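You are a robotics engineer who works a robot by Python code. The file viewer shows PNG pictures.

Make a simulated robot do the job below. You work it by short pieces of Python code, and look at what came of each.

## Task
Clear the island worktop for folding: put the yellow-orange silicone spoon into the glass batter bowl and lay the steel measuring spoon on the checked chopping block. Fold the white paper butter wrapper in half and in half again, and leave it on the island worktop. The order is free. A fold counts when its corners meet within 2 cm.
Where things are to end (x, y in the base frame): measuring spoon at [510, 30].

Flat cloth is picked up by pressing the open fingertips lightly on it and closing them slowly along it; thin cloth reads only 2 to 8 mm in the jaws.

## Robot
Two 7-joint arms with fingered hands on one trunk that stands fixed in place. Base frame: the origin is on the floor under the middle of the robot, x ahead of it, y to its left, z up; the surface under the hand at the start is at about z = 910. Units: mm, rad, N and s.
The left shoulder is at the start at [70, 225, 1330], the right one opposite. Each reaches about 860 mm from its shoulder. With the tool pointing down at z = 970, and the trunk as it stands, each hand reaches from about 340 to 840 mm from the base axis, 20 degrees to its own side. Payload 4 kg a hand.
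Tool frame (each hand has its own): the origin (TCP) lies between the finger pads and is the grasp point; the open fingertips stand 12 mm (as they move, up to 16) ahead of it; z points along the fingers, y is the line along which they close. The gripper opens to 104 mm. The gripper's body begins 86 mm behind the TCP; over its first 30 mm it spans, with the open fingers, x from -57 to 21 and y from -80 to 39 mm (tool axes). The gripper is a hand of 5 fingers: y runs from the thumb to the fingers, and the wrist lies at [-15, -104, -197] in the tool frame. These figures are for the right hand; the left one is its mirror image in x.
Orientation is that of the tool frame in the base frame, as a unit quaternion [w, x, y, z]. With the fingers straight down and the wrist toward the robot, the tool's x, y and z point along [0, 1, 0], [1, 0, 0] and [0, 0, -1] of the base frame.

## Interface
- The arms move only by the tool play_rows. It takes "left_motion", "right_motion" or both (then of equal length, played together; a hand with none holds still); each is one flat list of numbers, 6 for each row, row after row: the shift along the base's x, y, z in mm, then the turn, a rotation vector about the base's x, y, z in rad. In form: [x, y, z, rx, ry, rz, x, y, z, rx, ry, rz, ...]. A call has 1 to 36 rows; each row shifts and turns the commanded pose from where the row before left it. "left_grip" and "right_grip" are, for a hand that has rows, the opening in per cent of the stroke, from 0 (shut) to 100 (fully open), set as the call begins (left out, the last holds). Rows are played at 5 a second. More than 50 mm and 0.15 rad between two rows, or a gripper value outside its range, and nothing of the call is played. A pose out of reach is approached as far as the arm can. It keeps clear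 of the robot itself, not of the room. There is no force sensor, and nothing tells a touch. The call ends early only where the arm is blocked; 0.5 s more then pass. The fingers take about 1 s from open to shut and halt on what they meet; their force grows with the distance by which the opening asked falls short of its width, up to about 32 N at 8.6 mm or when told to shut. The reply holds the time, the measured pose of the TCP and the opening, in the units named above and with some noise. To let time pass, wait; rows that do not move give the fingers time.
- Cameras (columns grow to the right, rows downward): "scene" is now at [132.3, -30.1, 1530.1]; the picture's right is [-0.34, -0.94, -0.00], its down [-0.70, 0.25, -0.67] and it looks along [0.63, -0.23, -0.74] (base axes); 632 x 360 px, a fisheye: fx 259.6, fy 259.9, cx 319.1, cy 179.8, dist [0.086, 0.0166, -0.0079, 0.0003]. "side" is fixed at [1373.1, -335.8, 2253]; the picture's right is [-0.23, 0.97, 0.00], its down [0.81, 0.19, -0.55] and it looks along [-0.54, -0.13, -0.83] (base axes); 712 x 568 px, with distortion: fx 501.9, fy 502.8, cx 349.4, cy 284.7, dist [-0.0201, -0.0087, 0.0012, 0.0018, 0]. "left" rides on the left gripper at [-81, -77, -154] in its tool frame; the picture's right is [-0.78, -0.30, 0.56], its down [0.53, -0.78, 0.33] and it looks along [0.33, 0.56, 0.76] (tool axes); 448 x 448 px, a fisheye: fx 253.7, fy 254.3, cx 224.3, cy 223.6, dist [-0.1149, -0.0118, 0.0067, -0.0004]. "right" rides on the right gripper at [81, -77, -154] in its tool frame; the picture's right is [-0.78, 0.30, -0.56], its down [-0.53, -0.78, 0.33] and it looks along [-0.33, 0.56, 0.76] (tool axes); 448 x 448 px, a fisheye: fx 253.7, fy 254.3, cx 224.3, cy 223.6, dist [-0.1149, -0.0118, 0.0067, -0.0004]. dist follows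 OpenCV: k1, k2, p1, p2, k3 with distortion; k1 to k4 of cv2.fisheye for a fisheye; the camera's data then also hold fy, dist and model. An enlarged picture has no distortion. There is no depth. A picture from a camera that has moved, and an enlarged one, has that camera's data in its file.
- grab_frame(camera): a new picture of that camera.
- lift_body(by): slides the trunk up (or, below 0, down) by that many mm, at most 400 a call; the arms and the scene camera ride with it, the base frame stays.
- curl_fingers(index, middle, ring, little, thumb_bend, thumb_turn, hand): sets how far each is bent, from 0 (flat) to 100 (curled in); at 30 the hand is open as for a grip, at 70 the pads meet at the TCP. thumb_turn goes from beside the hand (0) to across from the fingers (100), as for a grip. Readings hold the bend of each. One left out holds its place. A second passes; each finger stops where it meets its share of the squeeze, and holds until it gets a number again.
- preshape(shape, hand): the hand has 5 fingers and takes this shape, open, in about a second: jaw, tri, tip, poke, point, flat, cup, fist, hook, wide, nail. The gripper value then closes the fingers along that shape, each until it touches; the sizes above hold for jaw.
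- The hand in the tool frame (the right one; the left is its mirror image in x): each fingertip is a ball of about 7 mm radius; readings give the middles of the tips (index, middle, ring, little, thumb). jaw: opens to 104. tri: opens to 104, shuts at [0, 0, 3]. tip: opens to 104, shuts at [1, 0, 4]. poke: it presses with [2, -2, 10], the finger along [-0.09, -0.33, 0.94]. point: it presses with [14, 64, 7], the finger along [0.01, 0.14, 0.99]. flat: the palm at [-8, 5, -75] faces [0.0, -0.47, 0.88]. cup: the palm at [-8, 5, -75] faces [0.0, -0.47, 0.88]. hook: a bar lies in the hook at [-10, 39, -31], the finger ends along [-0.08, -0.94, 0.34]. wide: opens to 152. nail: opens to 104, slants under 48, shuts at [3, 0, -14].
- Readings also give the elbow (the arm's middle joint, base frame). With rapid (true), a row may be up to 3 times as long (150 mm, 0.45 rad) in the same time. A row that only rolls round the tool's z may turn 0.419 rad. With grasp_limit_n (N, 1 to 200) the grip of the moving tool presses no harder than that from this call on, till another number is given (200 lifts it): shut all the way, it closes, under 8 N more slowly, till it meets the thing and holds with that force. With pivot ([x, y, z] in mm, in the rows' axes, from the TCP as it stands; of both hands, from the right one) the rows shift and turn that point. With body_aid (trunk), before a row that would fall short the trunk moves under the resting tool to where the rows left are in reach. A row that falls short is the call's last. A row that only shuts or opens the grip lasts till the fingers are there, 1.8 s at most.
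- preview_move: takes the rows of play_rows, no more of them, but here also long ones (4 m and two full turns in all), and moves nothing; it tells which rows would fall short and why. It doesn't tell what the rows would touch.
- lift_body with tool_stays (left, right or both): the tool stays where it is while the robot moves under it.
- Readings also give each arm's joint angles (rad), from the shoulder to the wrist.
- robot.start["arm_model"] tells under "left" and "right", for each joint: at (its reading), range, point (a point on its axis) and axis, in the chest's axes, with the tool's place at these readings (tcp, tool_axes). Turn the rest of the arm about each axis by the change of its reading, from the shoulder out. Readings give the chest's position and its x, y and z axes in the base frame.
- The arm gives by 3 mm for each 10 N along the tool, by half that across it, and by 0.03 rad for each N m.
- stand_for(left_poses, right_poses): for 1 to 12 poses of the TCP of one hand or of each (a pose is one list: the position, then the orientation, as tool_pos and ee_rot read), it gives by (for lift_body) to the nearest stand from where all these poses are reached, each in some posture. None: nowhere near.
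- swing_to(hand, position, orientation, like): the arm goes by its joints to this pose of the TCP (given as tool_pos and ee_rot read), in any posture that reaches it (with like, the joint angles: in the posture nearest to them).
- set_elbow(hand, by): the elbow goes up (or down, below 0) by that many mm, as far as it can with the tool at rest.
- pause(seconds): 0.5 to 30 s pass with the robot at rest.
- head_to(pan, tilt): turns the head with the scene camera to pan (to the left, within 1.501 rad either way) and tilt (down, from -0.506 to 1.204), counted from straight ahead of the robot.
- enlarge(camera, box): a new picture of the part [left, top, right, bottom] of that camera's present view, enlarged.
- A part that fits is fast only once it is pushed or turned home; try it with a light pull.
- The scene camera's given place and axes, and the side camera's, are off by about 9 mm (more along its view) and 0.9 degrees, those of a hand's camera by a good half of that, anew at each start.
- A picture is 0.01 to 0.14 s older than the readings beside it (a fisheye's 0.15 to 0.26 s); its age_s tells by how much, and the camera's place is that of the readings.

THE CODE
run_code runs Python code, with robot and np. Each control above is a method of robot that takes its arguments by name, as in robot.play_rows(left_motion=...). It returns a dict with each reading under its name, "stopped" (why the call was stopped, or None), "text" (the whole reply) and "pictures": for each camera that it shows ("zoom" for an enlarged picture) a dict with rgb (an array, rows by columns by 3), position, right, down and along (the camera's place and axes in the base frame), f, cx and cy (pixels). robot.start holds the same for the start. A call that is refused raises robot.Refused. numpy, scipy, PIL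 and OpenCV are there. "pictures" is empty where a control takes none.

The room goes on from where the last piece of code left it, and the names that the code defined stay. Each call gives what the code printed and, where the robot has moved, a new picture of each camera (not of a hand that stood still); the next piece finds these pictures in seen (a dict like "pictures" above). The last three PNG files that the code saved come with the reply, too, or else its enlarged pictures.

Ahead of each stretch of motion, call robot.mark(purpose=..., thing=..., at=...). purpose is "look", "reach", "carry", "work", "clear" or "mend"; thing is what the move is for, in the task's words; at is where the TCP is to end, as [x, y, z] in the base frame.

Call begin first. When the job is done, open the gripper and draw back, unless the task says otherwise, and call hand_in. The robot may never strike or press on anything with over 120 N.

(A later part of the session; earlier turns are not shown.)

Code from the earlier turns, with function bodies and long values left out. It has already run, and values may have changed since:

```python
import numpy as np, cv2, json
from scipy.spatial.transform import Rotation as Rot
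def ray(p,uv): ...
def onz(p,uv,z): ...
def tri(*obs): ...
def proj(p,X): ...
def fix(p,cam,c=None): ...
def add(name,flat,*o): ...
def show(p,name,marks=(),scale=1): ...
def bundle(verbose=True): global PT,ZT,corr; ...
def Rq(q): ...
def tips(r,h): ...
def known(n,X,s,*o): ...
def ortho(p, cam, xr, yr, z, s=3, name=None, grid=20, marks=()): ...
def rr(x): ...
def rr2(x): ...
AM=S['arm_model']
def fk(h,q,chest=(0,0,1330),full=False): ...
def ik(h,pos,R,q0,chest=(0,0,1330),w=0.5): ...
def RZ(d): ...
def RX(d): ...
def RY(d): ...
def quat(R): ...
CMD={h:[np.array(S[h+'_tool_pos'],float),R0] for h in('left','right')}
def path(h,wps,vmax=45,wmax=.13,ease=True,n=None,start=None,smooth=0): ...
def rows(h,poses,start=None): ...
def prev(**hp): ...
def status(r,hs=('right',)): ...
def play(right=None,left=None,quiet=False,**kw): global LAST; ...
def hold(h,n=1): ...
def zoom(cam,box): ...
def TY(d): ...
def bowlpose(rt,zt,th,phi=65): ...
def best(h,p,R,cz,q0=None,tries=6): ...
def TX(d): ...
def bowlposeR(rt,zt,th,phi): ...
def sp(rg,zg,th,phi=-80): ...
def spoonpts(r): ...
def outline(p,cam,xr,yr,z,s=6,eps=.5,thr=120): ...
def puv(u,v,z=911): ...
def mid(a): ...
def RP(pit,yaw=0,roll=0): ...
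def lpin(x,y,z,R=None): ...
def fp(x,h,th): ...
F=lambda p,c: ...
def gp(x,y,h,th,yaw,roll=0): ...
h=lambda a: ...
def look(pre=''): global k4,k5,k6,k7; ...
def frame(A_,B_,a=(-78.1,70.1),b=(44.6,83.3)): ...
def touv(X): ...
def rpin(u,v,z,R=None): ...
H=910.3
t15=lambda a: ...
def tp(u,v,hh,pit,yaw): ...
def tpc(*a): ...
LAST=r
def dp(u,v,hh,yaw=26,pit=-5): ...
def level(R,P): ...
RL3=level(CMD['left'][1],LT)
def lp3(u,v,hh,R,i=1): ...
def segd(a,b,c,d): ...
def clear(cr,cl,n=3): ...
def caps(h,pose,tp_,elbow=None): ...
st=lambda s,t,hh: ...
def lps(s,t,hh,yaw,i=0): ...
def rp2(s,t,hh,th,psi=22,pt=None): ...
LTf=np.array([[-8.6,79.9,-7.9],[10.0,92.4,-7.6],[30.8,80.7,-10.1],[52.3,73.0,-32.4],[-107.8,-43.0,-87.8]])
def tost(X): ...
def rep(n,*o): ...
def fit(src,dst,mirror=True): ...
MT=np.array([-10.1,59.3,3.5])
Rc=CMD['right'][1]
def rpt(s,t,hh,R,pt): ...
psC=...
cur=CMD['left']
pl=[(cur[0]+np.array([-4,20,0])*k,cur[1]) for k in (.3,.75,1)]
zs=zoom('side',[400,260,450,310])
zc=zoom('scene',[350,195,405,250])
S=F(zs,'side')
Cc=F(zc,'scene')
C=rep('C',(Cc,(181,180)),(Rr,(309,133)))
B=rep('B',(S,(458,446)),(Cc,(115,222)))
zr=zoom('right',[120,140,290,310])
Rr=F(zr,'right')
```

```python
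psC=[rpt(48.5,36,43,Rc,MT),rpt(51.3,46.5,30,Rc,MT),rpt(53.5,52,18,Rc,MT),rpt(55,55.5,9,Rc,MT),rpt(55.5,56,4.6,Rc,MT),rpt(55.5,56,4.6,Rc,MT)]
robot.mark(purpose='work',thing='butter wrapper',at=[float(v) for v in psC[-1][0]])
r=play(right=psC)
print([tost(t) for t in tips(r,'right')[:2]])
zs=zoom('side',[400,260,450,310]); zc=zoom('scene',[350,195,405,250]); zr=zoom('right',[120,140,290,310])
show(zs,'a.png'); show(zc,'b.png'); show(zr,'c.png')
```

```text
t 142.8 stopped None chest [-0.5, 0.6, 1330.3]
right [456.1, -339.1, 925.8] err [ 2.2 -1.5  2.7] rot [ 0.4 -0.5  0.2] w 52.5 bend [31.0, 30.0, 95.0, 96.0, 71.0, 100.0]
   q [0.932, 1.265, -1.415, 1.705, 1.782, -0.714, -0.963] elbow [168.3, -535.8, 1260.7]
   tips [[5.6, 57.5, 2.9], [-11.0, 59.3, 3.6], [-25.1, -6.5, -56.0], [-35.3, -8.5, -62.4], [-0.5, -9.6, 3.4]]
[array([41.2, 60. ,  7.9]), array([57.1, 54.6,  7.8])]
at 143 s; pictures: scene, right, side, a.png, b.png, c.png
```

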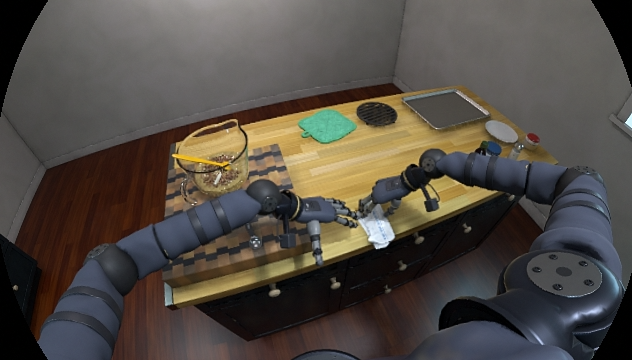

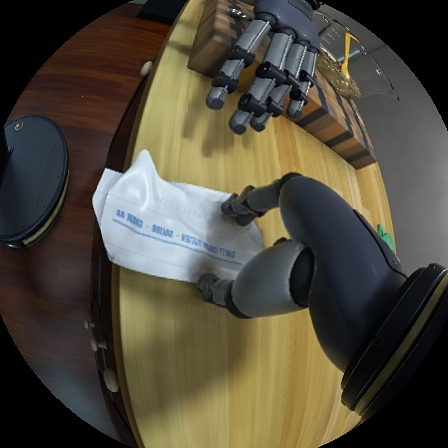

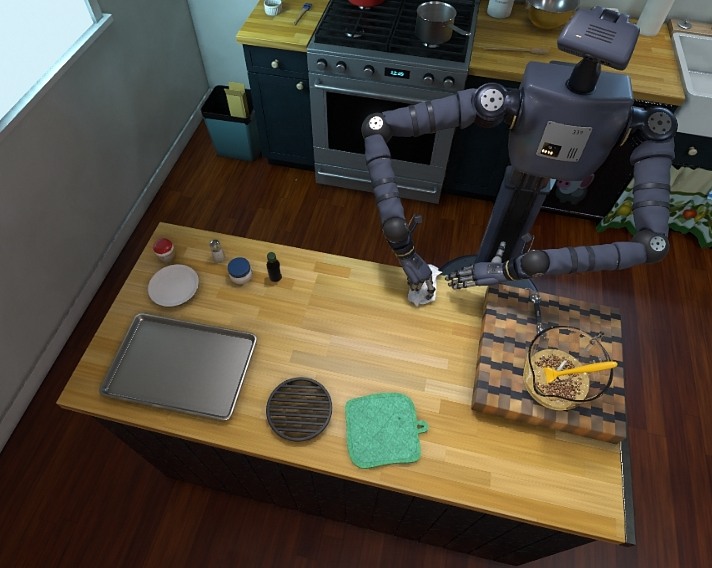

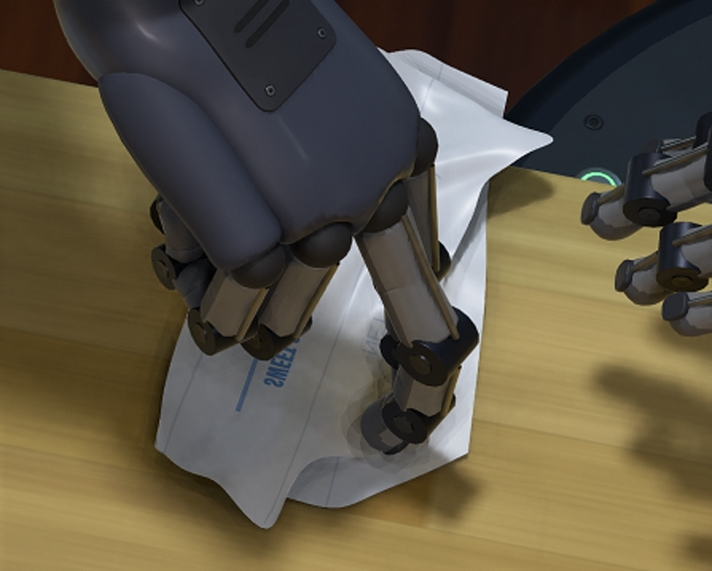

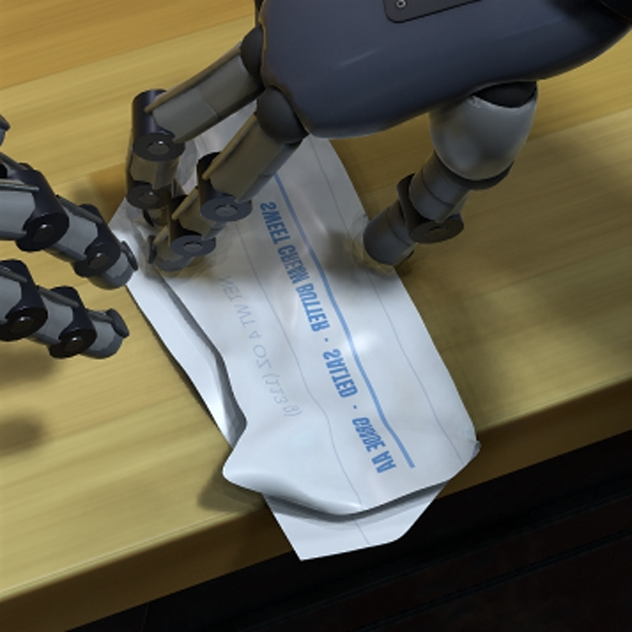

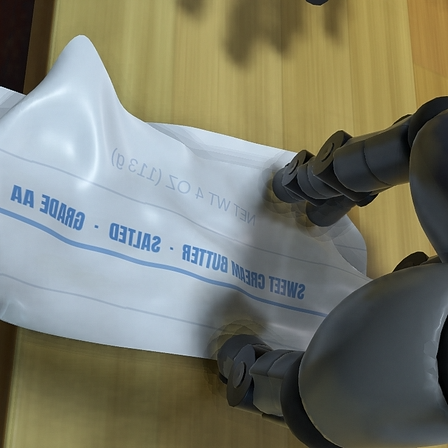

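```python
zc2=zoom('scene',[360,220,400,260]); show(dict(rgb=zc2['rgb'][240:410,170:480]),'a.png',scale=3)
zl=zoom('left',[215,130,285,200]); show(zl,'b.png',scale=1.6)
zr2=zoom('right',[85,140,165,220]); show(zr2,'c.png',scale=1.6)
```

```text
at 143 s; pictures: a.png, b.png, c.png
```

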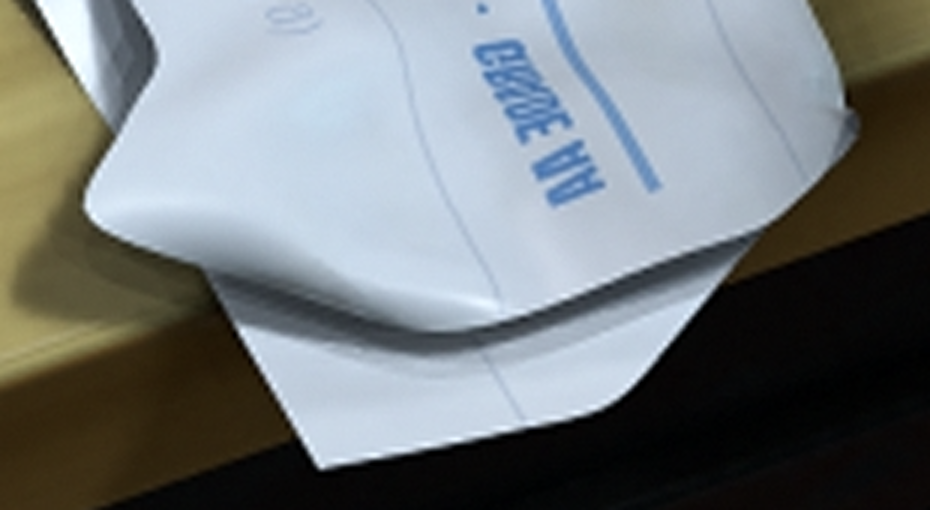

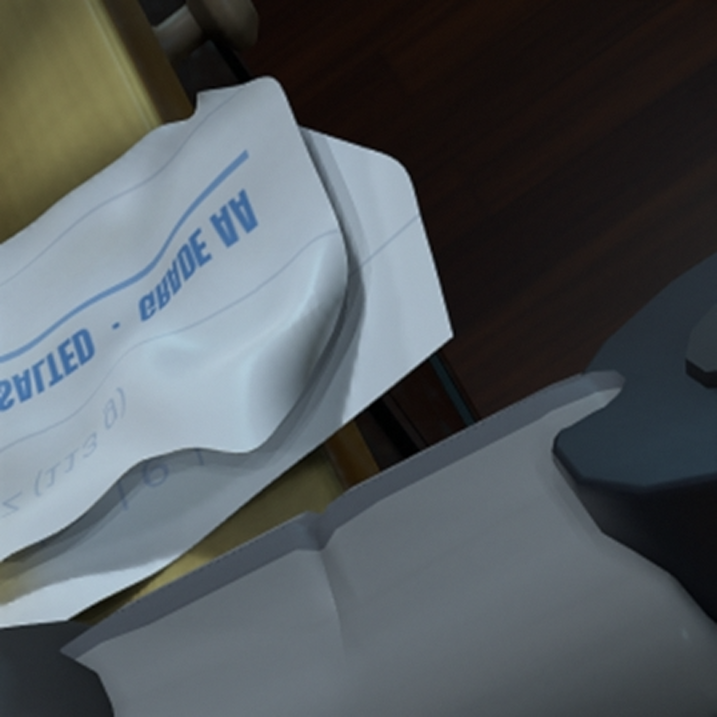

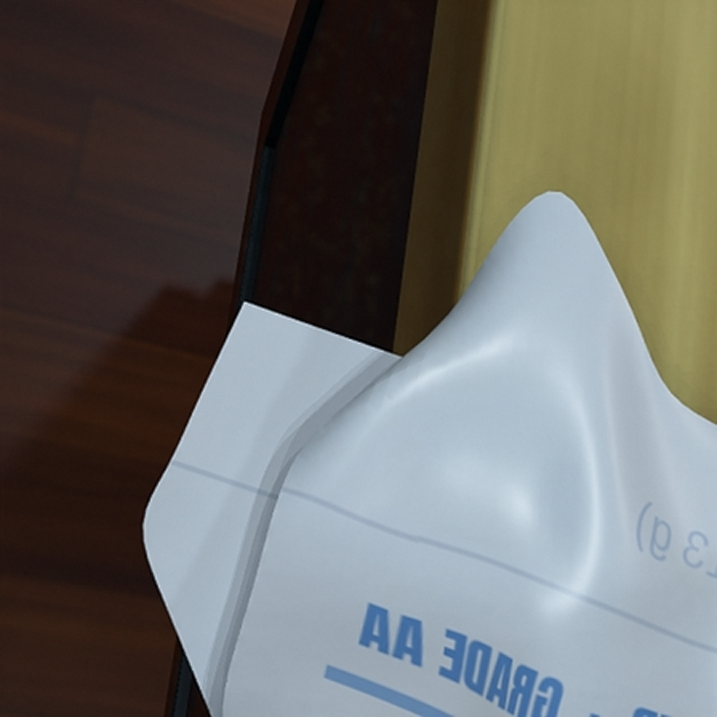

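```python
C2=F(zc2,'scene'); Lf=F(zl,'left'); R2=F(zr2,'right')
sc=lambda x,y:(170+x/3,240+y/3); lf=lambda x,y:(x/1.6,y/1.6)
A=rep('A',(C2,sc(318,469)),(Lf,lf(453,337)),(R2,lf(245,302)))
le=rep('le',(C2,sc(502,320)),(Lf,lf(342,230)),(R2,lf(279,488)))
pr=rep('prot',(C2,sc(86,208)),(Lf,lf(243,452)),(R2,lf(553,191)))
ll=rep('lowline',(C2,sc(526,426)),(Lf,lf(419,213)),(R2,lf(171,462)))
edgeL=np.array([(342,230),(346,250),(347,272),(343,295),(333,320),(318,350),(302,382),(283,415),(265,440)],float)
eL=np.concatenate([np.linspace(edgeL[i],edgeL[i+1],8) for i in range(len(edgeL)-1)])
for px in [(470,329),(440,332),(410,329),(370,318),(320,302),(270,285),(220,268),(170,255)]:
    o=[tri((C2,sc(*px)),(Lf,lf(*q))) for q in eL]; i=int(np.argmin([e[1][0] for e in o])); X=o[i][0]
    print(px,eL[i].round(),tost(X),o[i][1],'d le',np.linalg.norm(X-le).round(1),'d prot',np.linalg.norm(X-pr).round(1),'dA',np.linalg.norm(X-A).round(1))
print(np.linalg.norm(le-pr), Lf['position'])
```

```text
A [ 367.5 -272.4  916.2] sth [-66.5  72.6   5.9] [1.0, 0.3, 0.8]
le [ 372.4 -293.8  922.5] sth [-61.6  51.2  12.2] [0.8, 0.2, 0.6]
prot [ 392.8 -258.6  931.6] sth [-41.2  86.4  21.3] [0.9, 0.8, 0.3]
lowline [ 363.4 -292.   918.9] sth [-70.6  53.    8.6] [0.9, 0.2, 0.7]
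(470, 329) [347. 266.] [-59.7  51.9   7.3] [0.3, 0.3] d le 5.3 d prot 41.6 dA 21.9
(440, 332) [346. 259.] [-60.6  56.5  11.6] [0.5, 0.5] d le 5.4 d prot 36.9 dA 18.1
(410, 329) [346. 253.] [-61.2  60.9  15.9] [0.4, 0.4] d le 10.4 d prot 32.9 dA 16.3
(370, 318) [345. 247.] [-61.6  66.3  21.2] [0.0, 0.0] d le 17.6 d prot 28.6 dA 17.3
(320, 302) [333. 320.] [-55.5  67.   13.9] [0.0, 0.0] d le 17.0 d prot 25.2 dA 14.8
(270, 285) [318. 350.] [-52.4  70.8  14.5] [0.0, 0.0] d le 21.8 d prot 20.3 dA 16.7
(220, 268) [304. 377.] [-49.6  74.9  15.7] [0.0, 0.0] d le 26.8 d prot 15.3 dA 19.6
(170, 255) [294. 396.] [-48.   79.8  18.3] [0.0, 0.0] d le 32.3 d prot 9.9 dA 23.4
41.67979522204058 [ 357.3  -53.6 1106.5]
at 143 s; pictures: none, as the robot has not moved
```

```python
cur=CMD['right']
P0=rp2(-96,30,12,25)
def slerp(Ra,Rb,k): return Rot.from_rotvec(k*(Rb*Ra.inv()).as_rotvec())*Ra
a0=(cur[0]+[0,-1,10],cur[1]); a1=(cur[0]+[-3,-10,30],cur[1])
wps=[(np.array([410,-372,985.]),slerp(cur[1],P0[1],.25)),(np.array([352,-365,975.]),slerp(cur[1],P0[1],.6)),(P0[0]+[-4,-8,12],slerp(cur[1],P0[1],.9)),P0]
pr_=[a0,a1]+path('right',wps,vmax=36,wmax=.135,start=a1,smooth=1.0)
print(len(pr_))
cl0=CMD['left']; Lh=lps(-3.5,37,42,-90)
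pl_=hold('left',5)+path('left',[(Lh[0]+[0,25,12],Lh[1]),Lh],vmax=20,n=len(pr_)-7)+[Lh]*2
TO=LAST['right_fingertips']
for a,b in zip(pr_,pl_):
    T=a[0]+a[1].apply(np.array(TO)); print(a[0].round(),'tips min z',T[:,2].min().round(),'at x',T[T[:,2].argmin(),0].round(),clear(caps('right',a,TO),caps('left',b,LTf),1))
print(robot.preview_move(right_motion=rows('right',pr_),left_motion=rows('left',pl_))['text'])
```

```text
15
[ 454. -339.  933.] tips min z 925.0 at x 489.0 [(27, 'f0', 'f1t')]
[ 451. -348.  953.] tips min z 945.0 at x 486.0 [(36, 'f0', 'f1t')]
[ 443. -352.  959.] tips min z 954.0 at x 465.0 [(41, 'f0t', 'f1t')]
[ 429. -361.  970.] tips min z 966.0 at x 425.0 [(48, 'f0t', 'f1t')]
[ 415. -367.  979.] tips min z 974.0 at x 411.0 [(58, 'f0t', 'f1t')]
[ 401. -370.  983.] tips min z 977.0 at x 397.0 [(61, 'f0t', 'f1t')]
[ 387. -369.  981.] tips min z 974.0 at x 383.0 [(59, 'f0t', 'f1t')]
[ 373. -368.  979.] tips min z 971.0 at x 369.0 [(60, 'f0t', 'f1t')]
[ 360. -365.  975.] tips min z 967.0 at x 356.0 [(61, 'f0t', 'f0t')]
[ 350. -358.  968.] tips min z 959.0 at x 346.0 [(58, 'f0t', 'f0t')]
[ 343. -348.  957.] tips min z 948.0 at x 340.0 [(53, 'f0t', 'f0t')]
[ 337. -336.  945.] tips min z 936.0 at x 335.0 [(51, 'f1t', 'f0t')]
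[ 334. -326.  934.] tips min z 924.0 at x 333.0 [(51, 'f1t', 'f0t')]
[ 335. -319.  926.] tips min z 916.0 at x 333.0 [(51, 'f1t', 'f0t')]
[ 336. -317.  922.] tips min z 912.0 at x 335.0 [(50, 'f1t', 'f0t')]
every row is in reach
left fingertips at the last pose, as now bent (base frame): [[430.0, -308.0, 952.0], [450.0, -320.0, 952.0], [469.0, -310.0, 952.0], [492.0, -298.0, 973.0], [335.0, -177.0, 1024.0]]
right fingertips at the last pose, as now bent (base frame): [[362.0, -310.0, 974.0], [370.0, -325.0, 972.0], [296.0, -361.0, 934.0], [294.0, -374.0, 933.0], [336.0, -316.0, 913.0]]
at 143 s; pictures: scene, side
```

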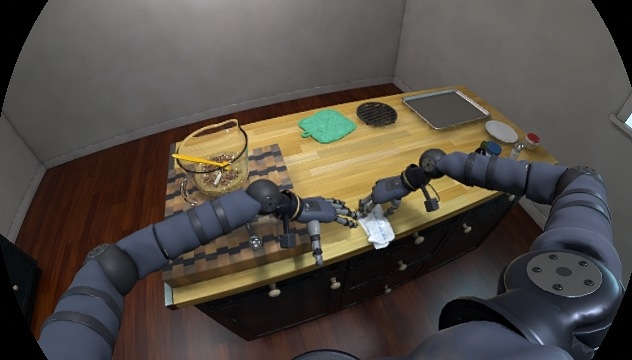

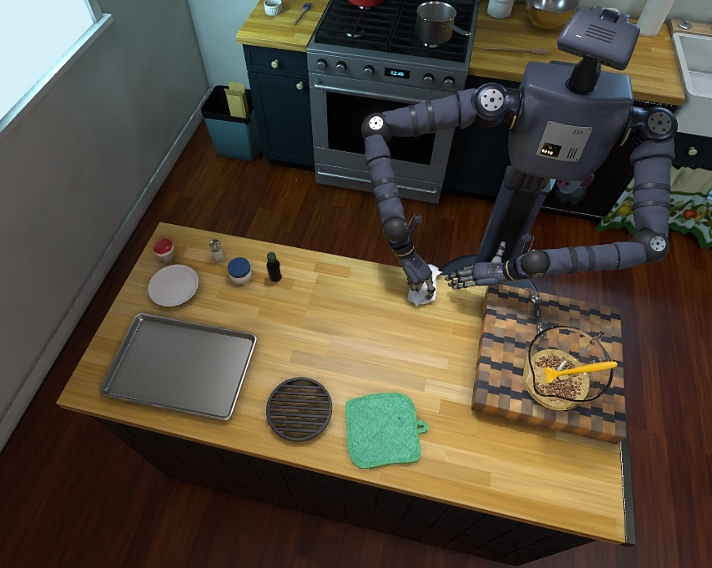

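```python
robot.mark(purpose='reach',thing='butter wrapper',at=[float(v) for v in rp2(-57,34,10,25)[0]])
r=play(right=pr_,left=pl_)
r=robot.preshape(shape='tip',hand='right'); LAST=r; status(r)
zs=zoom('side',[400,255,455,310]); zc=zoom('scene',[350,200,405,255]); zr=zoom('right',[140,140,300,300])
show(zs,'a.png'); show(zc,'b.png'); show(zr,'c.png')
```

```text
t 147.8 stopped None chest [0.1, -2.1, 1330.7]
right [337.5, -316.7, 922.6] err [1.8 0.2 0.6] rot [-0.2 -0.2  0.1] w 52.5 bend [31.0, 30.0, 95.0, 96.0, 71.0, 100.0]
   q [-0.567, 0.028, 0.543, 1.63, 2.433, -1.101, -2.033] elbow [-90.0, -241.7, 1044.6]
   tips [[5.6, 57.5, 2.9], [-11.0, 59.3, 3.6], [-25.1, -6.5, -56.0], [-35.3, -8.5, -62.4], [-0.5, -9.6, 3.4]]
left [438.0, -229.3, 934.6] err [-0.2  0.2 -0.6] rot [ 0.1 -0.1  0.1] w 161.5 bend [14.0, 10.0, 14.0, 4.0, 5.0, 3.0]
   q [1.04, -0.068, -1.515, 1.175, 1.414, -0.764, -0.464] elbow [352.3, 183.0, 1165.4]
   tips [[-8.8, 79.9, -8.1], [11.4, 91.5, -7.9], [30.3, 82.6, -10.4], [52.3, 73.0, -32.4], [-107.8, -43.0, -87.8]]
t 148.7 stopped None chest [0.1, -1.7, 1330.7]
right [337.4, -316.8, 922.2] err [1.7 0.1 0.2] rot [-0.3 -0.1  0.2] w 95.1 bend [32.0, 92.0, 95.0, 96.0, 33.0, 97.0]
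   q [-0.569, 0.03, 0.543, 1.63, 2.431, -1.1, -2.032] elbow [-92.3, -246.3, 1043.1]
   tips [[-0.3, 55.1, 4.3], [-8.7, -2.8, -45.6], [-25.1, -6.5, -56.0], [-35.3, -8.5, -62.4], [0.1, -58.2, 2.3]]
at 149 s; pictures: scene, right, left, side, a.png, b.png, c.png
```

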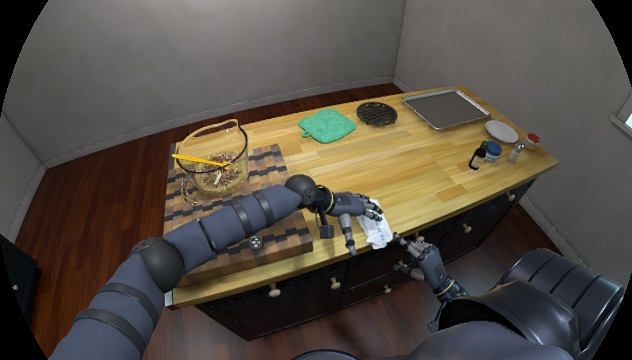

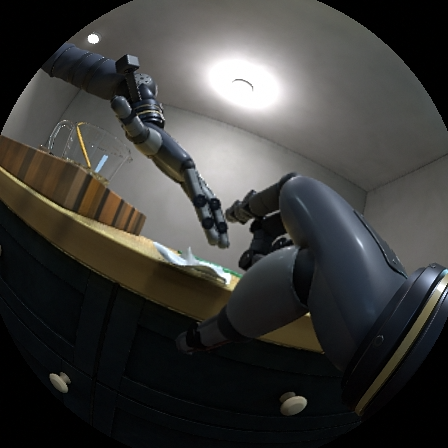

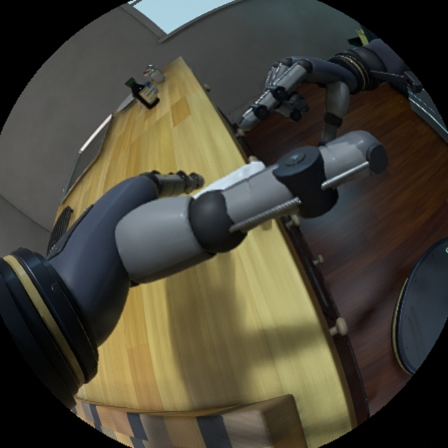

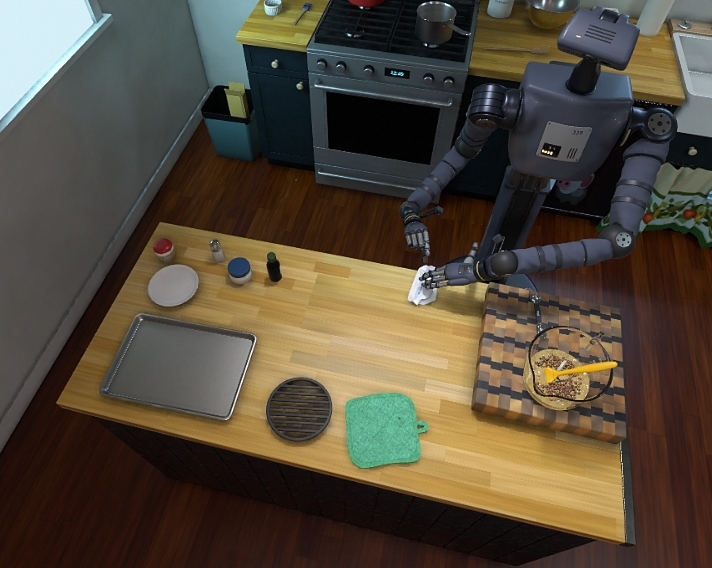

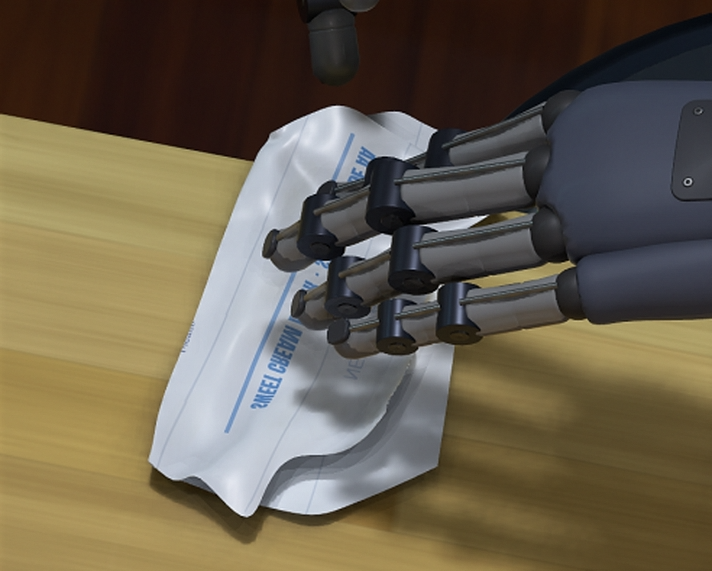

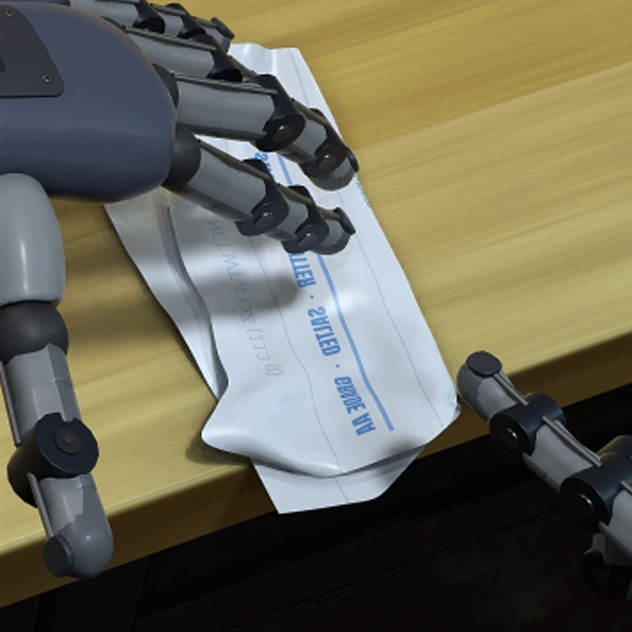

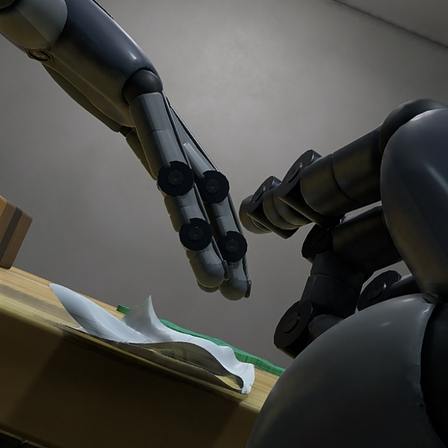

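```python
zr2=zoom('right',[150,230,240,300]); show(zr2,'a.png',scale=2)
S=F(zs,'side'); Cc=F(zc,'scene'); Rr=F(zr,'right')
print(Rr['position'], AM['right']['range'])
```

```text
[ 154.3 -305.4  928.8] [[-1.15192, 2.96706], [-0.40143, 2.56563], [-2.56563, 2.56563], [0.03491, 2.51327], [-2.86234, 2.86234], [-2.00713, 2.00713], [-3.00197, 3.00197]]
at 149 s; pictures: a.png
```

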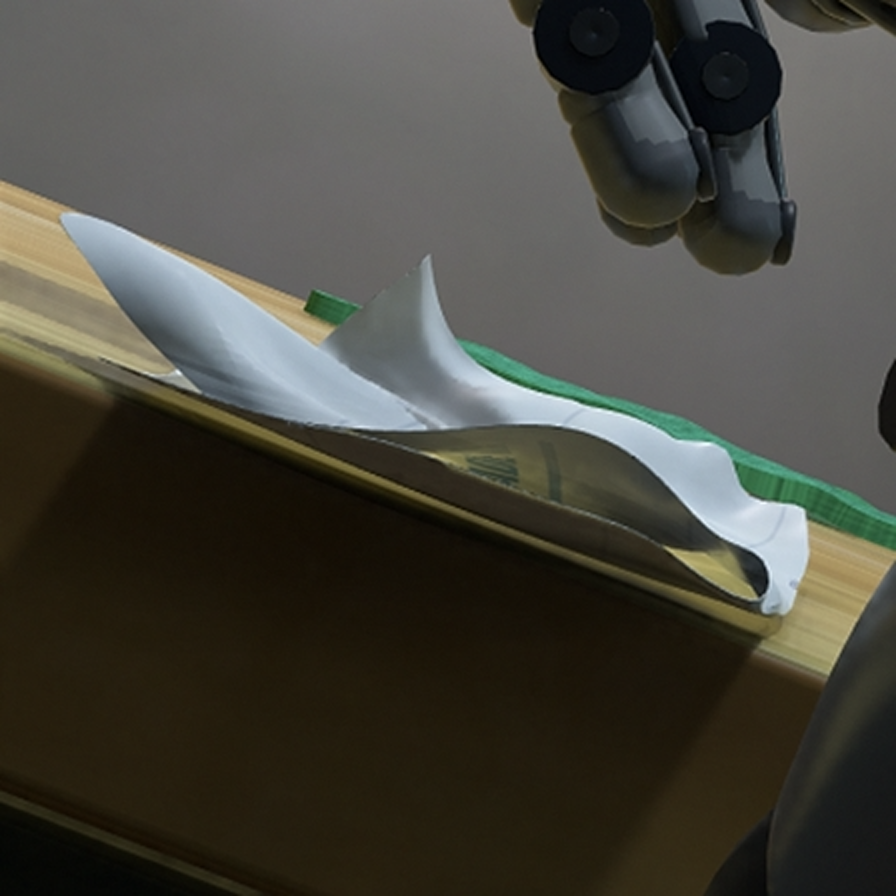

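```python
R2=F(zr2,'right'); hh2=lambda x,y:(x/2,y/2)
A=rep('A',(Cc,(276,514)),(R2,hh2(103,361)))
Ap=onz(Cc,(276,514),H+5); print(tost(Ap),proj(R2,Ap[None])*2)
pr=rep('prot',(Cc,(201,436)),(R2,hh2(61,217)))
for px in [(410,365),(400,385),(388,408),(375,430),(355,450)]: rep('C'+str(px),(S,px),(R2,hh2(429,254)))
B=rep('B',(S,(438,466)),(R2,hh2(178,371)))
rep('tipR',(S,(247,516)),(R2,hh2(720,445)))
rep('foldR',(S,(149,460)),(R2,hh2(805,510)))
rep('notch',(S,(271,133)),(Cc,(459,407)),(R2,hh2(768,610)))
rep('le',(Cc,(337,477)),(R2,hh2(430,429)))
zs2=zoom('side',[418,285,440,307]); show(zs2,'a.png')
zr3=zoom('right',[155,245,200,285]); show(zr3,'b.png',scale=2)
```

```text
A [ 370.4 -267.9  913.2] sth [-63.6  77.1   2.9] [0.4, 0.4]
[-64.6  78.3   5. ] [[ 92.5 334.5]]
prot [ 395.3 -254.6  923.4] sth [-38.7  90.4  13.1] [0.2, 0.2]
C(410, 365) [ 472.7 -282.3  935.3] sth [38.7 62.7 25. ] [2.8, 2.8]
C(400, 385) [ 480.4 -283.1  935.4] sth [46.4 61.9 25.1] [1.6, 1.6]
C(388, 408) [ 489.2 -284.   935.4] sth [55.2 61.  25.1] [0.2, 0.2]
C(375, 430) [ 497.6 -285.1  935.4] sth [63.6 59.9 25.1] [1.5, 1.5]
C(355, 450) [ 505.7 -287.2  935.4] sth [71.7 57.8 25.1] [4.1, 4.1]
B [ 486.9 -261.6  907.2] sth [52.9 83.4 -3.1] [3.3, 3.3]
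tipR [ 528.9 -327.3  925. ] sth [94.9 17.7 14.7] [8.4, 8.4]
foldR [ 514.4 -350.4  921.1] sth [80.4 -5.4 10.8] [0.1, 0.1]
notch [ 381.6 -333.6  914.3] sth [-52.4  11.4   4. ] [0.6, 0.5, 0.5]
le [ 374.3 -293.4  916.4] sth [-59.7  51.6   6.1] [4.7, 4.7]
at 149 s; pictures: a.png, b.png
```

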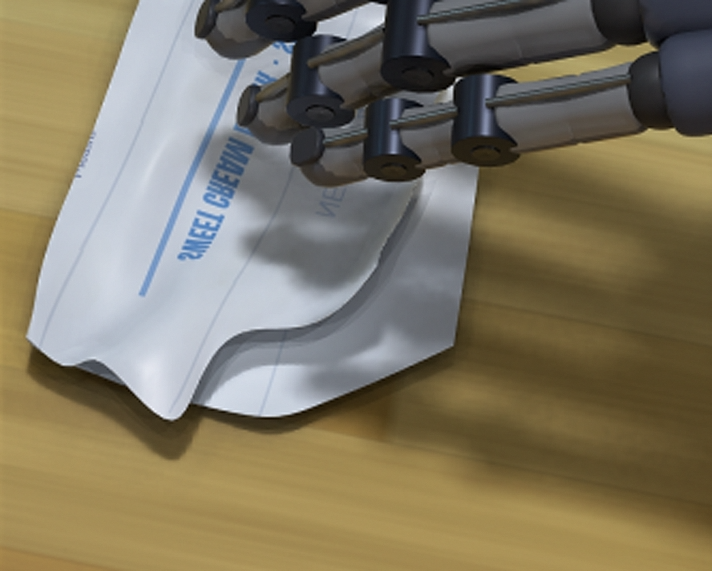

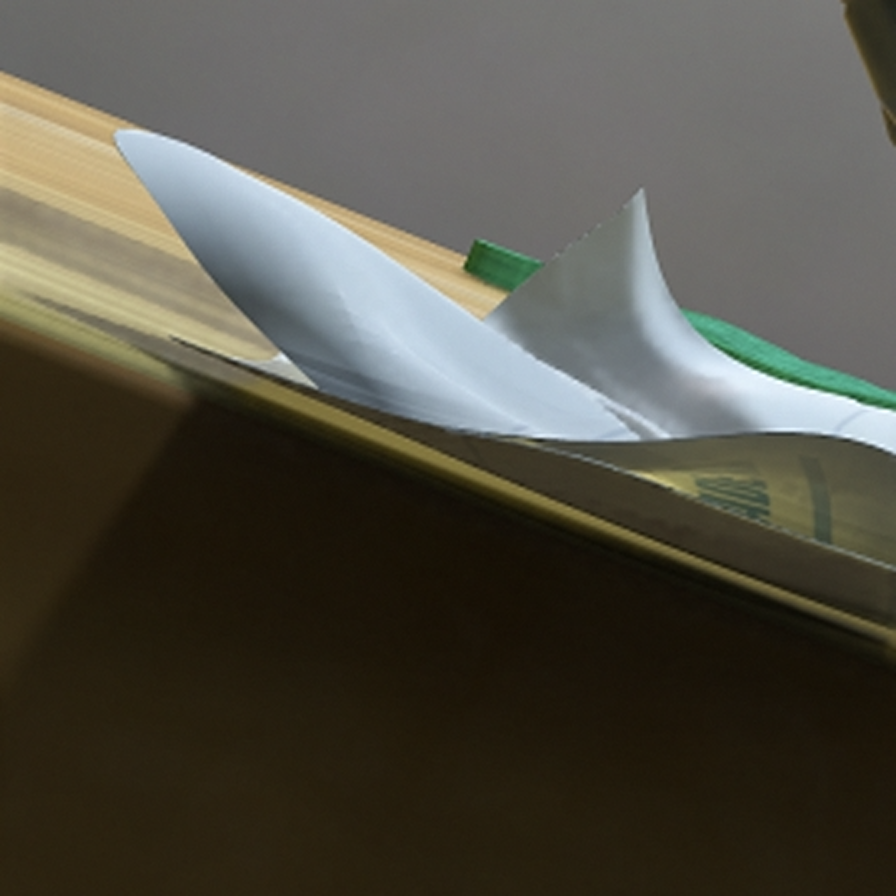

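```python
print('B',tost(onz(S,(438,466),H+2.5)))
LT=np.array(LAST['left_fingertips'])[:3]; print(LT)
RL4=level(RZ(-30)*RL3,LT)
def lps(s,t,hh,yaw=-95,i=0,pt=None):
    R=RZ(yaw+95)*RL4; return st(s,t,hh)-R.apply(LT[i] if pt is None else pt),R
Pp=lps(4.5,30,3.8)
for nm,pt in [('idx',LT[0]),('mid',LT[1]),('ring',LT[2]),('l4',(52.3,73,-32.4)),('l30',(43,57,-19)),('l40',(42.7,45.5,-14.5)),('l50',(42.5,33,-11.5))]: print(nm,tost(Pp[0]+Pp[1].apply(pt)))
pl_=[lps(-0.5,33.5,34,-92),lps(3.5,29.5,23,-94.5),lps(4.5,29,14),lps(4.5,30,7),Pp,Pp]
print(robot.preview_move(left_motion=rows('left',pl_))['text'])
```

```text
B [57.3 79.8  2.5]
[[ -8.8  79.9  -8.1]
 [ 11.4  91.5  -7.9]
 [ 30.3  82.6 -10.4]]
idx [ 4.5 30.   3.8]
mid [23.6 16.7  3.8]
ring [43.3 24.1  3.8]
l4 [67.7 34.5 22.8]
l30 [58.7 49.4  8. ]
l40 [58.9 60.2  2. ]
l50 [59.5 72.2 -2.6]
every row is in reach
left fingertips at the last pose, as now bent (base frame): [[438.0, -315.0, 914.0], [457.0, -328.0, 914.0], [477.0, -320.0, 913.0], [502.0, -310.0, 933.0], [356.0, -174.0, 983.0]]
at 149 s; pictures: scene, side
```

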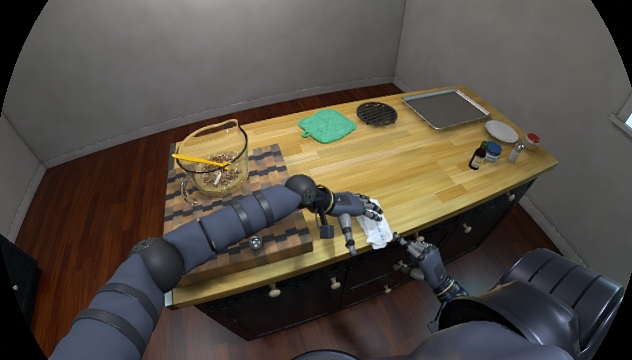

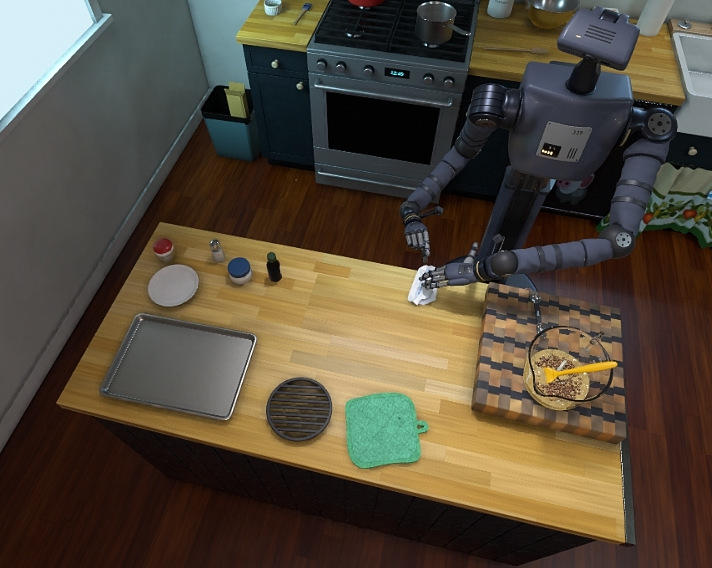

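```python
Pp=lps(4.5,35,3.9,-86)
pl_=[lps(-0.5,36,34,-89),lps(3.5,34.5,23,-87),lps(4.5,34,14,-86),lps(4.5,35,7,-86),Pp,Pp]
robot.mark(purpose='work',thing='butter wrapper',at=[float(v) for v in Pp[0]])
r=play(left=pl_)
r=robot.curl_fingers(little=33,hand='left'); LAST=r; status(r,('left',))
print([tost(t) for t in tips(r,'left')[:4]])
zs=zoom('side',[400,255,455,310]); zc=zoom('scene',[350,200,405,255]); zr2=zoom('right',[150,230,240,300])
show(zs,'a.png'); show(zc,'b.png'); show(zr2,'c.png',scale=2)
```

```text
t 150.2 stopped None chest [0.4, 0.3, 1331.1]
left [440.8, -230.6, 897.0] err [0.1 1.  2.1] rot [-0.4 -0.   0.1] w 162.0 bend [13.0, 9.0, 13.0, 4.0, 5.0, 3.0]
   q [0.969, -0.077, -1.536, 1.101, 1.393, -0.656, -0.475] elbow [339.7, 179.0, 1150.4]
   tips [[-8.9, 80.1, -8.6], [11.1, 92.7, -8.2], [30.6, 82.4, -10.9], [52.3, 73.0, -32.4], [-107.8, -43.0, -87.8]]
t 151.4 stopped None chest [0.7, 0.0, 1331.0]
left [440.8, -230.8, 896.7] err [0.1 0.8 1.8] rot [-0.7 -0.2  0.3] w 162.0 bend [13.0, 9.0, 13.0, 33.0, 5.0, 3.0]
   q [0.967, -0.075, -1.536, 1.103, 1.393, -0.653, -0.476] elbow [339.7, 179.0, 1150.4]
   tips [[-8.9, 80.1, -8.6], [11.1, 92.7, -8.2], [30.6, 82.4, -10.9], [44.0, 54.2, -18.0], [-107.8, -43.0, -87.8]]
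[array([ 4.8, 35.9,  7.3]), array([25.7, 24.8,  7.4]), array([44.5, 36.8,  7.3]), array([55.9, 66.6,  9.3])]
at 151 s; pictures: scene, left, side, a.png, b.png, c.png
```

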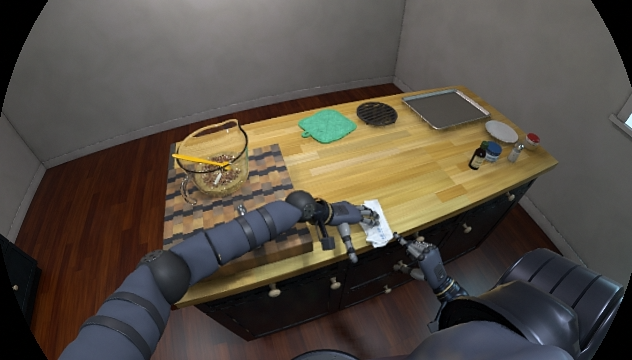

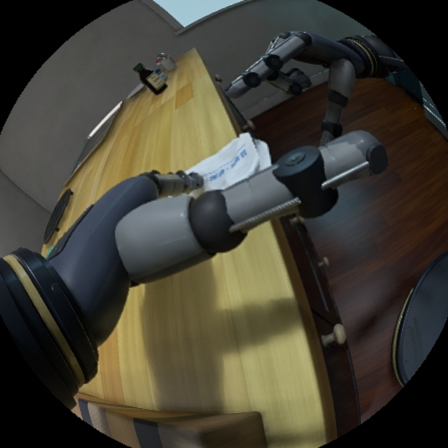

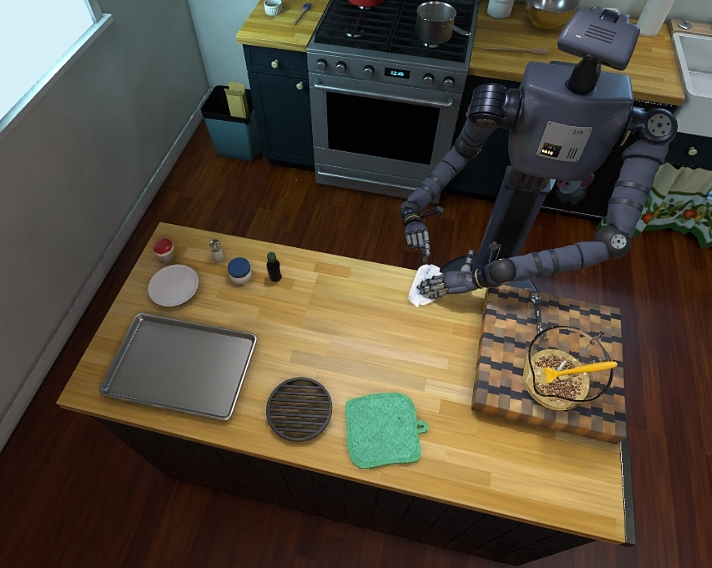

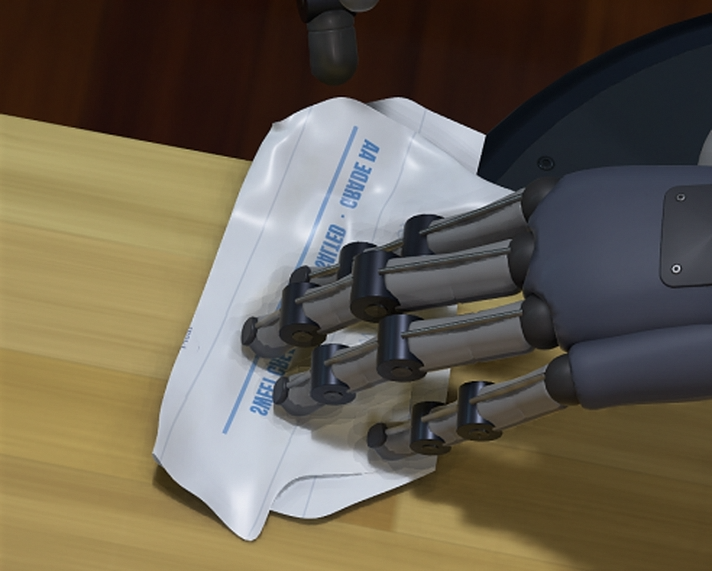

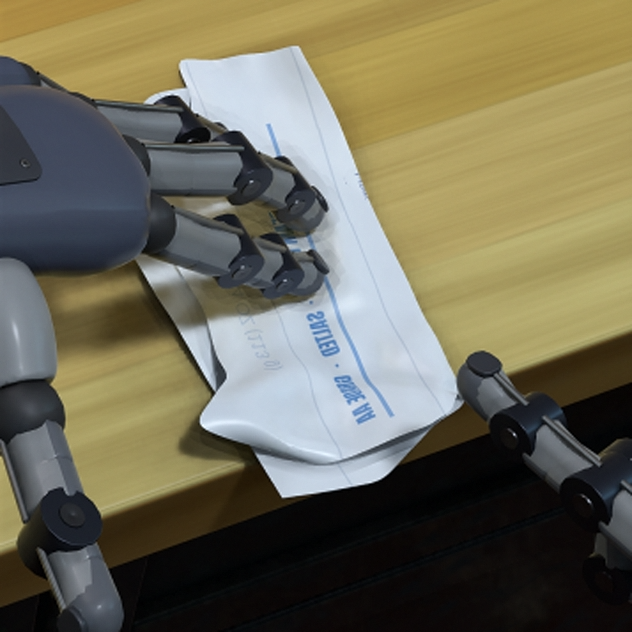

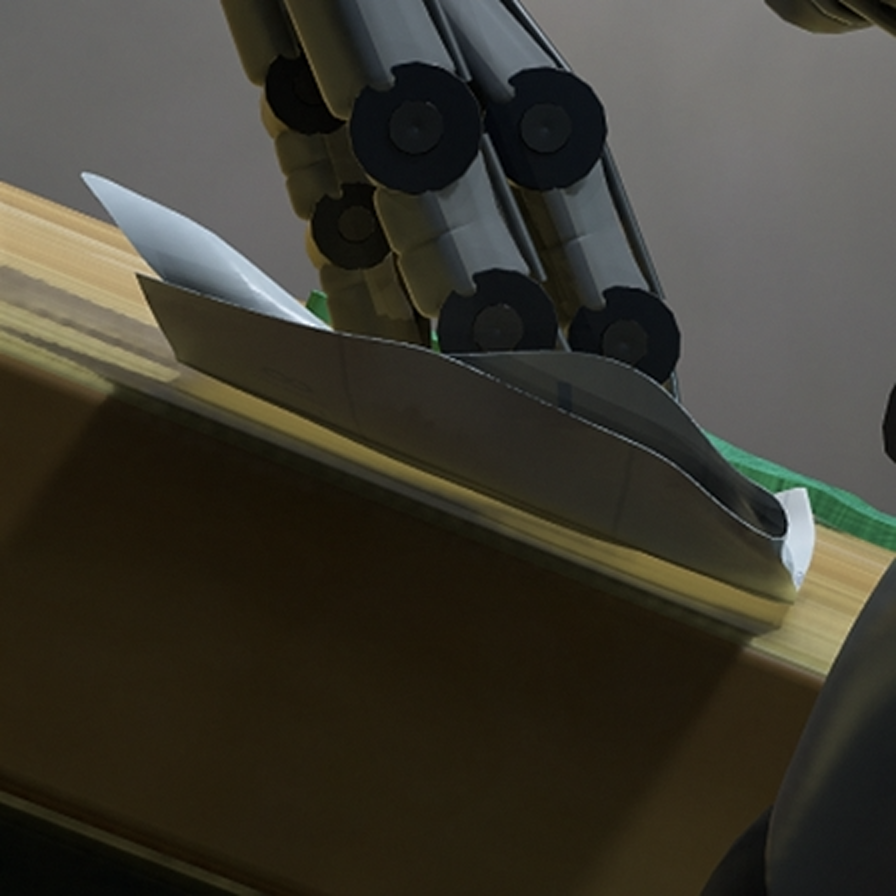

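```python
S=F(zs,'side'); Cc=F(zc,'scene'); R2=F(zr2,'right')
A=rep('A',(S,(486,135)),(Cc,(281,497)),(R2,hh2(136,273)))
rep('prot',(Cc,(200,421)),(R2,hh2(82,174)))
rep('notch',(S,(272,124)),(Cc,(461,402)),(R2,hh2(785,540)))
rep('blueL',(S,(356,127)),(Cc,(392,415)))
rep('lowtip',(S,(400,97)),(Cc,(378,482)))
def edge_tri(p1,pts,p2,curve):
    cv_=np.array(curve,float); cv_=np.concatenate([np.linspace(cv_[i],cv_[i+1],10) for i in range(len(cv_)-1)])
    for px in pts:
        o=[tri((p1,px),(p2,tuple(q))) for q in cv_]; i=int(np.argmin([e[1][0] for e in o])); print(px,tost(o[i][0]),o[i][1])
print('flap edge'); edge_tri(Cc,[(340,461),(370,452),(400,441),(425,431)],R2,np.array([(440,354),(500,352),(560,352),(620,362),(665,390),(700,430),(740,475)])/2)
print('low edge'); edge_tri(Cc,[(340,490),(378,482),(395,466),(415,446),(430,432)],R2,np.array([(240,300),(340,333),(400,342),(460,362),(520,390),(600,430),(660,453),(720,500)])/2)
```

```text
A [ 371.4 -267.6  921.4] sth [-62.6  77.4  11.1] [0.5, 0.5, 0.3]
prot [ 397.3 -254.3  928.2] sth [-36.7  90.7  17.9] [0.4, 0.4]
notch [ 381.3 -332.9  920. ] sth [-52.7  12.1   9.7] [0.6, 0.6, 0.6]
blueL [ 381.3 -308.1  926.1] sth [-52.7  36.9  15.8] [0.5, 0.5]
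lowtip [ 365.  -295.5  923.3] sth [-69.   49.5  13. ] [0.2, 0.2]
flap edge
(340, 461) [-58.7  52.7  13.2] [3.7, 3.7]
(370, 452) [-60.8  48.1  15.2] [0.0, 0.0]
(400, 441) [-62.1  39.7  18.7] [0.1, 0.1]
(425, 431) [-62.2  32.   19.8] [0.0, 0.0]
low edge
(340, 490) [-67.5  61.   13.1] [0.0, 0.0]
(378, 482) [-69.7  50.6  14.7] [0.1, 0.1]
(395, 466) [-66.8  43.2  14.5] [0.1, 0.1]
(415, 446) [-63.   34.6  13.9] [0.2, 0.2]
(430, 432) [-60.5  28.1  13.8] [0.1, 0.1]
at 151 s; pictures: none, as the robot has not moved
```

```python
ap=[rp2(-90,31,12.5,25),rp2(-78,32.5,13.5,25),rp2(-65,34,14,25),rp2(-56.5,34,14,25),rp2(-54.8,34,13.8,25)]
LPIN=4.8
def arc(phi,L=58.3,r=8.,s0=LPIN):
    f=np.radians(phi); return s0-r*np.sin(f)-(L-r*f)*np.cos(f), .8+r*(1-np.cos(f))+(L-r*f)*np.sin(f)
def ap2(phi,th,t=34,ex=-1.5,**k):
    s,hh=arc(phi,**k); return rp2(s+ex,t,hh,th)
ph1=[ap2(p,t) for p,t in((17,28),(24,33),(32,39),(40,46),(48,53),(55,60),(60,65),(62,67))]
ph2=[ap2(p,t) for p,t in((67,71),(74,78),(82,85),(90,92),(98,99),(106,106),(114,113),(121,120),(126,125),(128,127))]
fin=[rp2(42,34,34,134),rp2(48,34,23,140),rp2(51,34,14,143)]
print(arc(13),arc(62),arc(128))
print(robot.preview_move(right_motion=rows('right',ap+ph1+ph2+fin))['text'])
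q=np.array(LAST['right_joint angles'])
for P in ap[-1:]+ph1+ph2+fin:
    q,e=ik('right',P[0],P[1],q); print(q.round(2),round(e,1),fk('right',q,full=True)[2][3].round())
```

```text
(np.float64(-52.03676277233936), np.float64(13.7113677483356)) (np.float64(-25.5696358938007), np.float64(48.87654222288677)) (np.float64(23.38577048478269), np.float64(45.58285537372066))
every row is in reach
right fingertips at the last pose, as now bent (base frame): [[518.0, -312.0, 880.0], [517.0, -339.0, 954.0], [517.0, -357.0, 957.0], [518.0, -370.0, 959.0], [450.0, -313.0, 972.0]]
[-0.5  0.1  0.5  1.6  2.4 -1.  -2. ] 0.0 [ -68. -250. 1031.]
[-0.5  0.1  0.5  1.7  2.4 -0.9 -1.9] 0.0 [ -76. -256. 1035.]
[-0.6  0.1  0.5  1.8  2.3 -0.8 -1.8] 0.0 [ -88. -270. 1043.]
[-0.6  0.2  0.4  1.9  2.2 -0.7 -1.7] 0.0 [ -99. -297. 1055.]
[-0.7  0.4  0.3  2.   2.2 -0.5 -1.5] 0.0 [-105. -347. 1077.]
[-0.7  0.6  0.2  2.   2.2 -0.2 -1.3] 0.0 [ -93. -421. 1119.]
[-0.8  0.9  0.1  2.1  2.3  0.1 -1.2] 0.0 [ -51. -492. 1178.]
[-0.8  1.1  0.1  2.1  2.5  0.2 -1.1] 0.0 [ -14. -524. 1217.]
[-0.8  1.2  0.   2.1  2.5  0.2 -1.1] 0.0 [   2. -533. 1232.]
[-0.8  1.3 -0.   2.1  2.6  0.2 -1.1] 0.0 [  33. -546. 1261.]
[-0.3  1.5 -0.5  2.1  2.8  0.3 -1.1] 0.0 [  79. -554. 1301.]
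[-1.   1.8  0.1  2.1  2.8  0.3 -0.8] 0.0 [ 140. -547. 1354.]
[-0.9  2.   0.1  2.1  2.8  0.2 -0.6] 0.0 [ 190. -526. 1395.]
[-0.9  2.1  0.1  2.   2.8  0.1 -0.4] 0.0 [ 228. -500. 1421.]
[-1.   2.3  0.1  1.9  2.8 -0.  -0.3] 0.0 [ 256. -477. 1434.]
[-1.   2.4  0.1  1.8  2.8 -0.2 -0.2] 0.0 [ 278. -458. 1437.]
[-1.1  2.4  0.1  1.7  2.8 -0.3 -0.1] 0.0 [ 296. -443. 1433.]
[-1.1  2.5  0.1  1.6  2.8 -0.5 -0.1] 0.0 [ 307. -434. 1426.]
[-1.1  2.5  0.2  1.6  2.8 -0.5 -0. ] 0.0 [ 312. -430. 1422.]
[-1.1  2.5  0.1  1.6  2.8 -0.6  0.1] 26.9 [ 325. -411. 1428.]
[-1.1  2.5  0.1  1.5  2.8 -0.6  0.1] 47.7 [ 327. -408. 1429.]
[-1.1  2.5  0.1  1.5  2.8 -0.6  0.1] 60.7 [ 327. -408. 1429.]
at 151 s; pictures: scene, side
```

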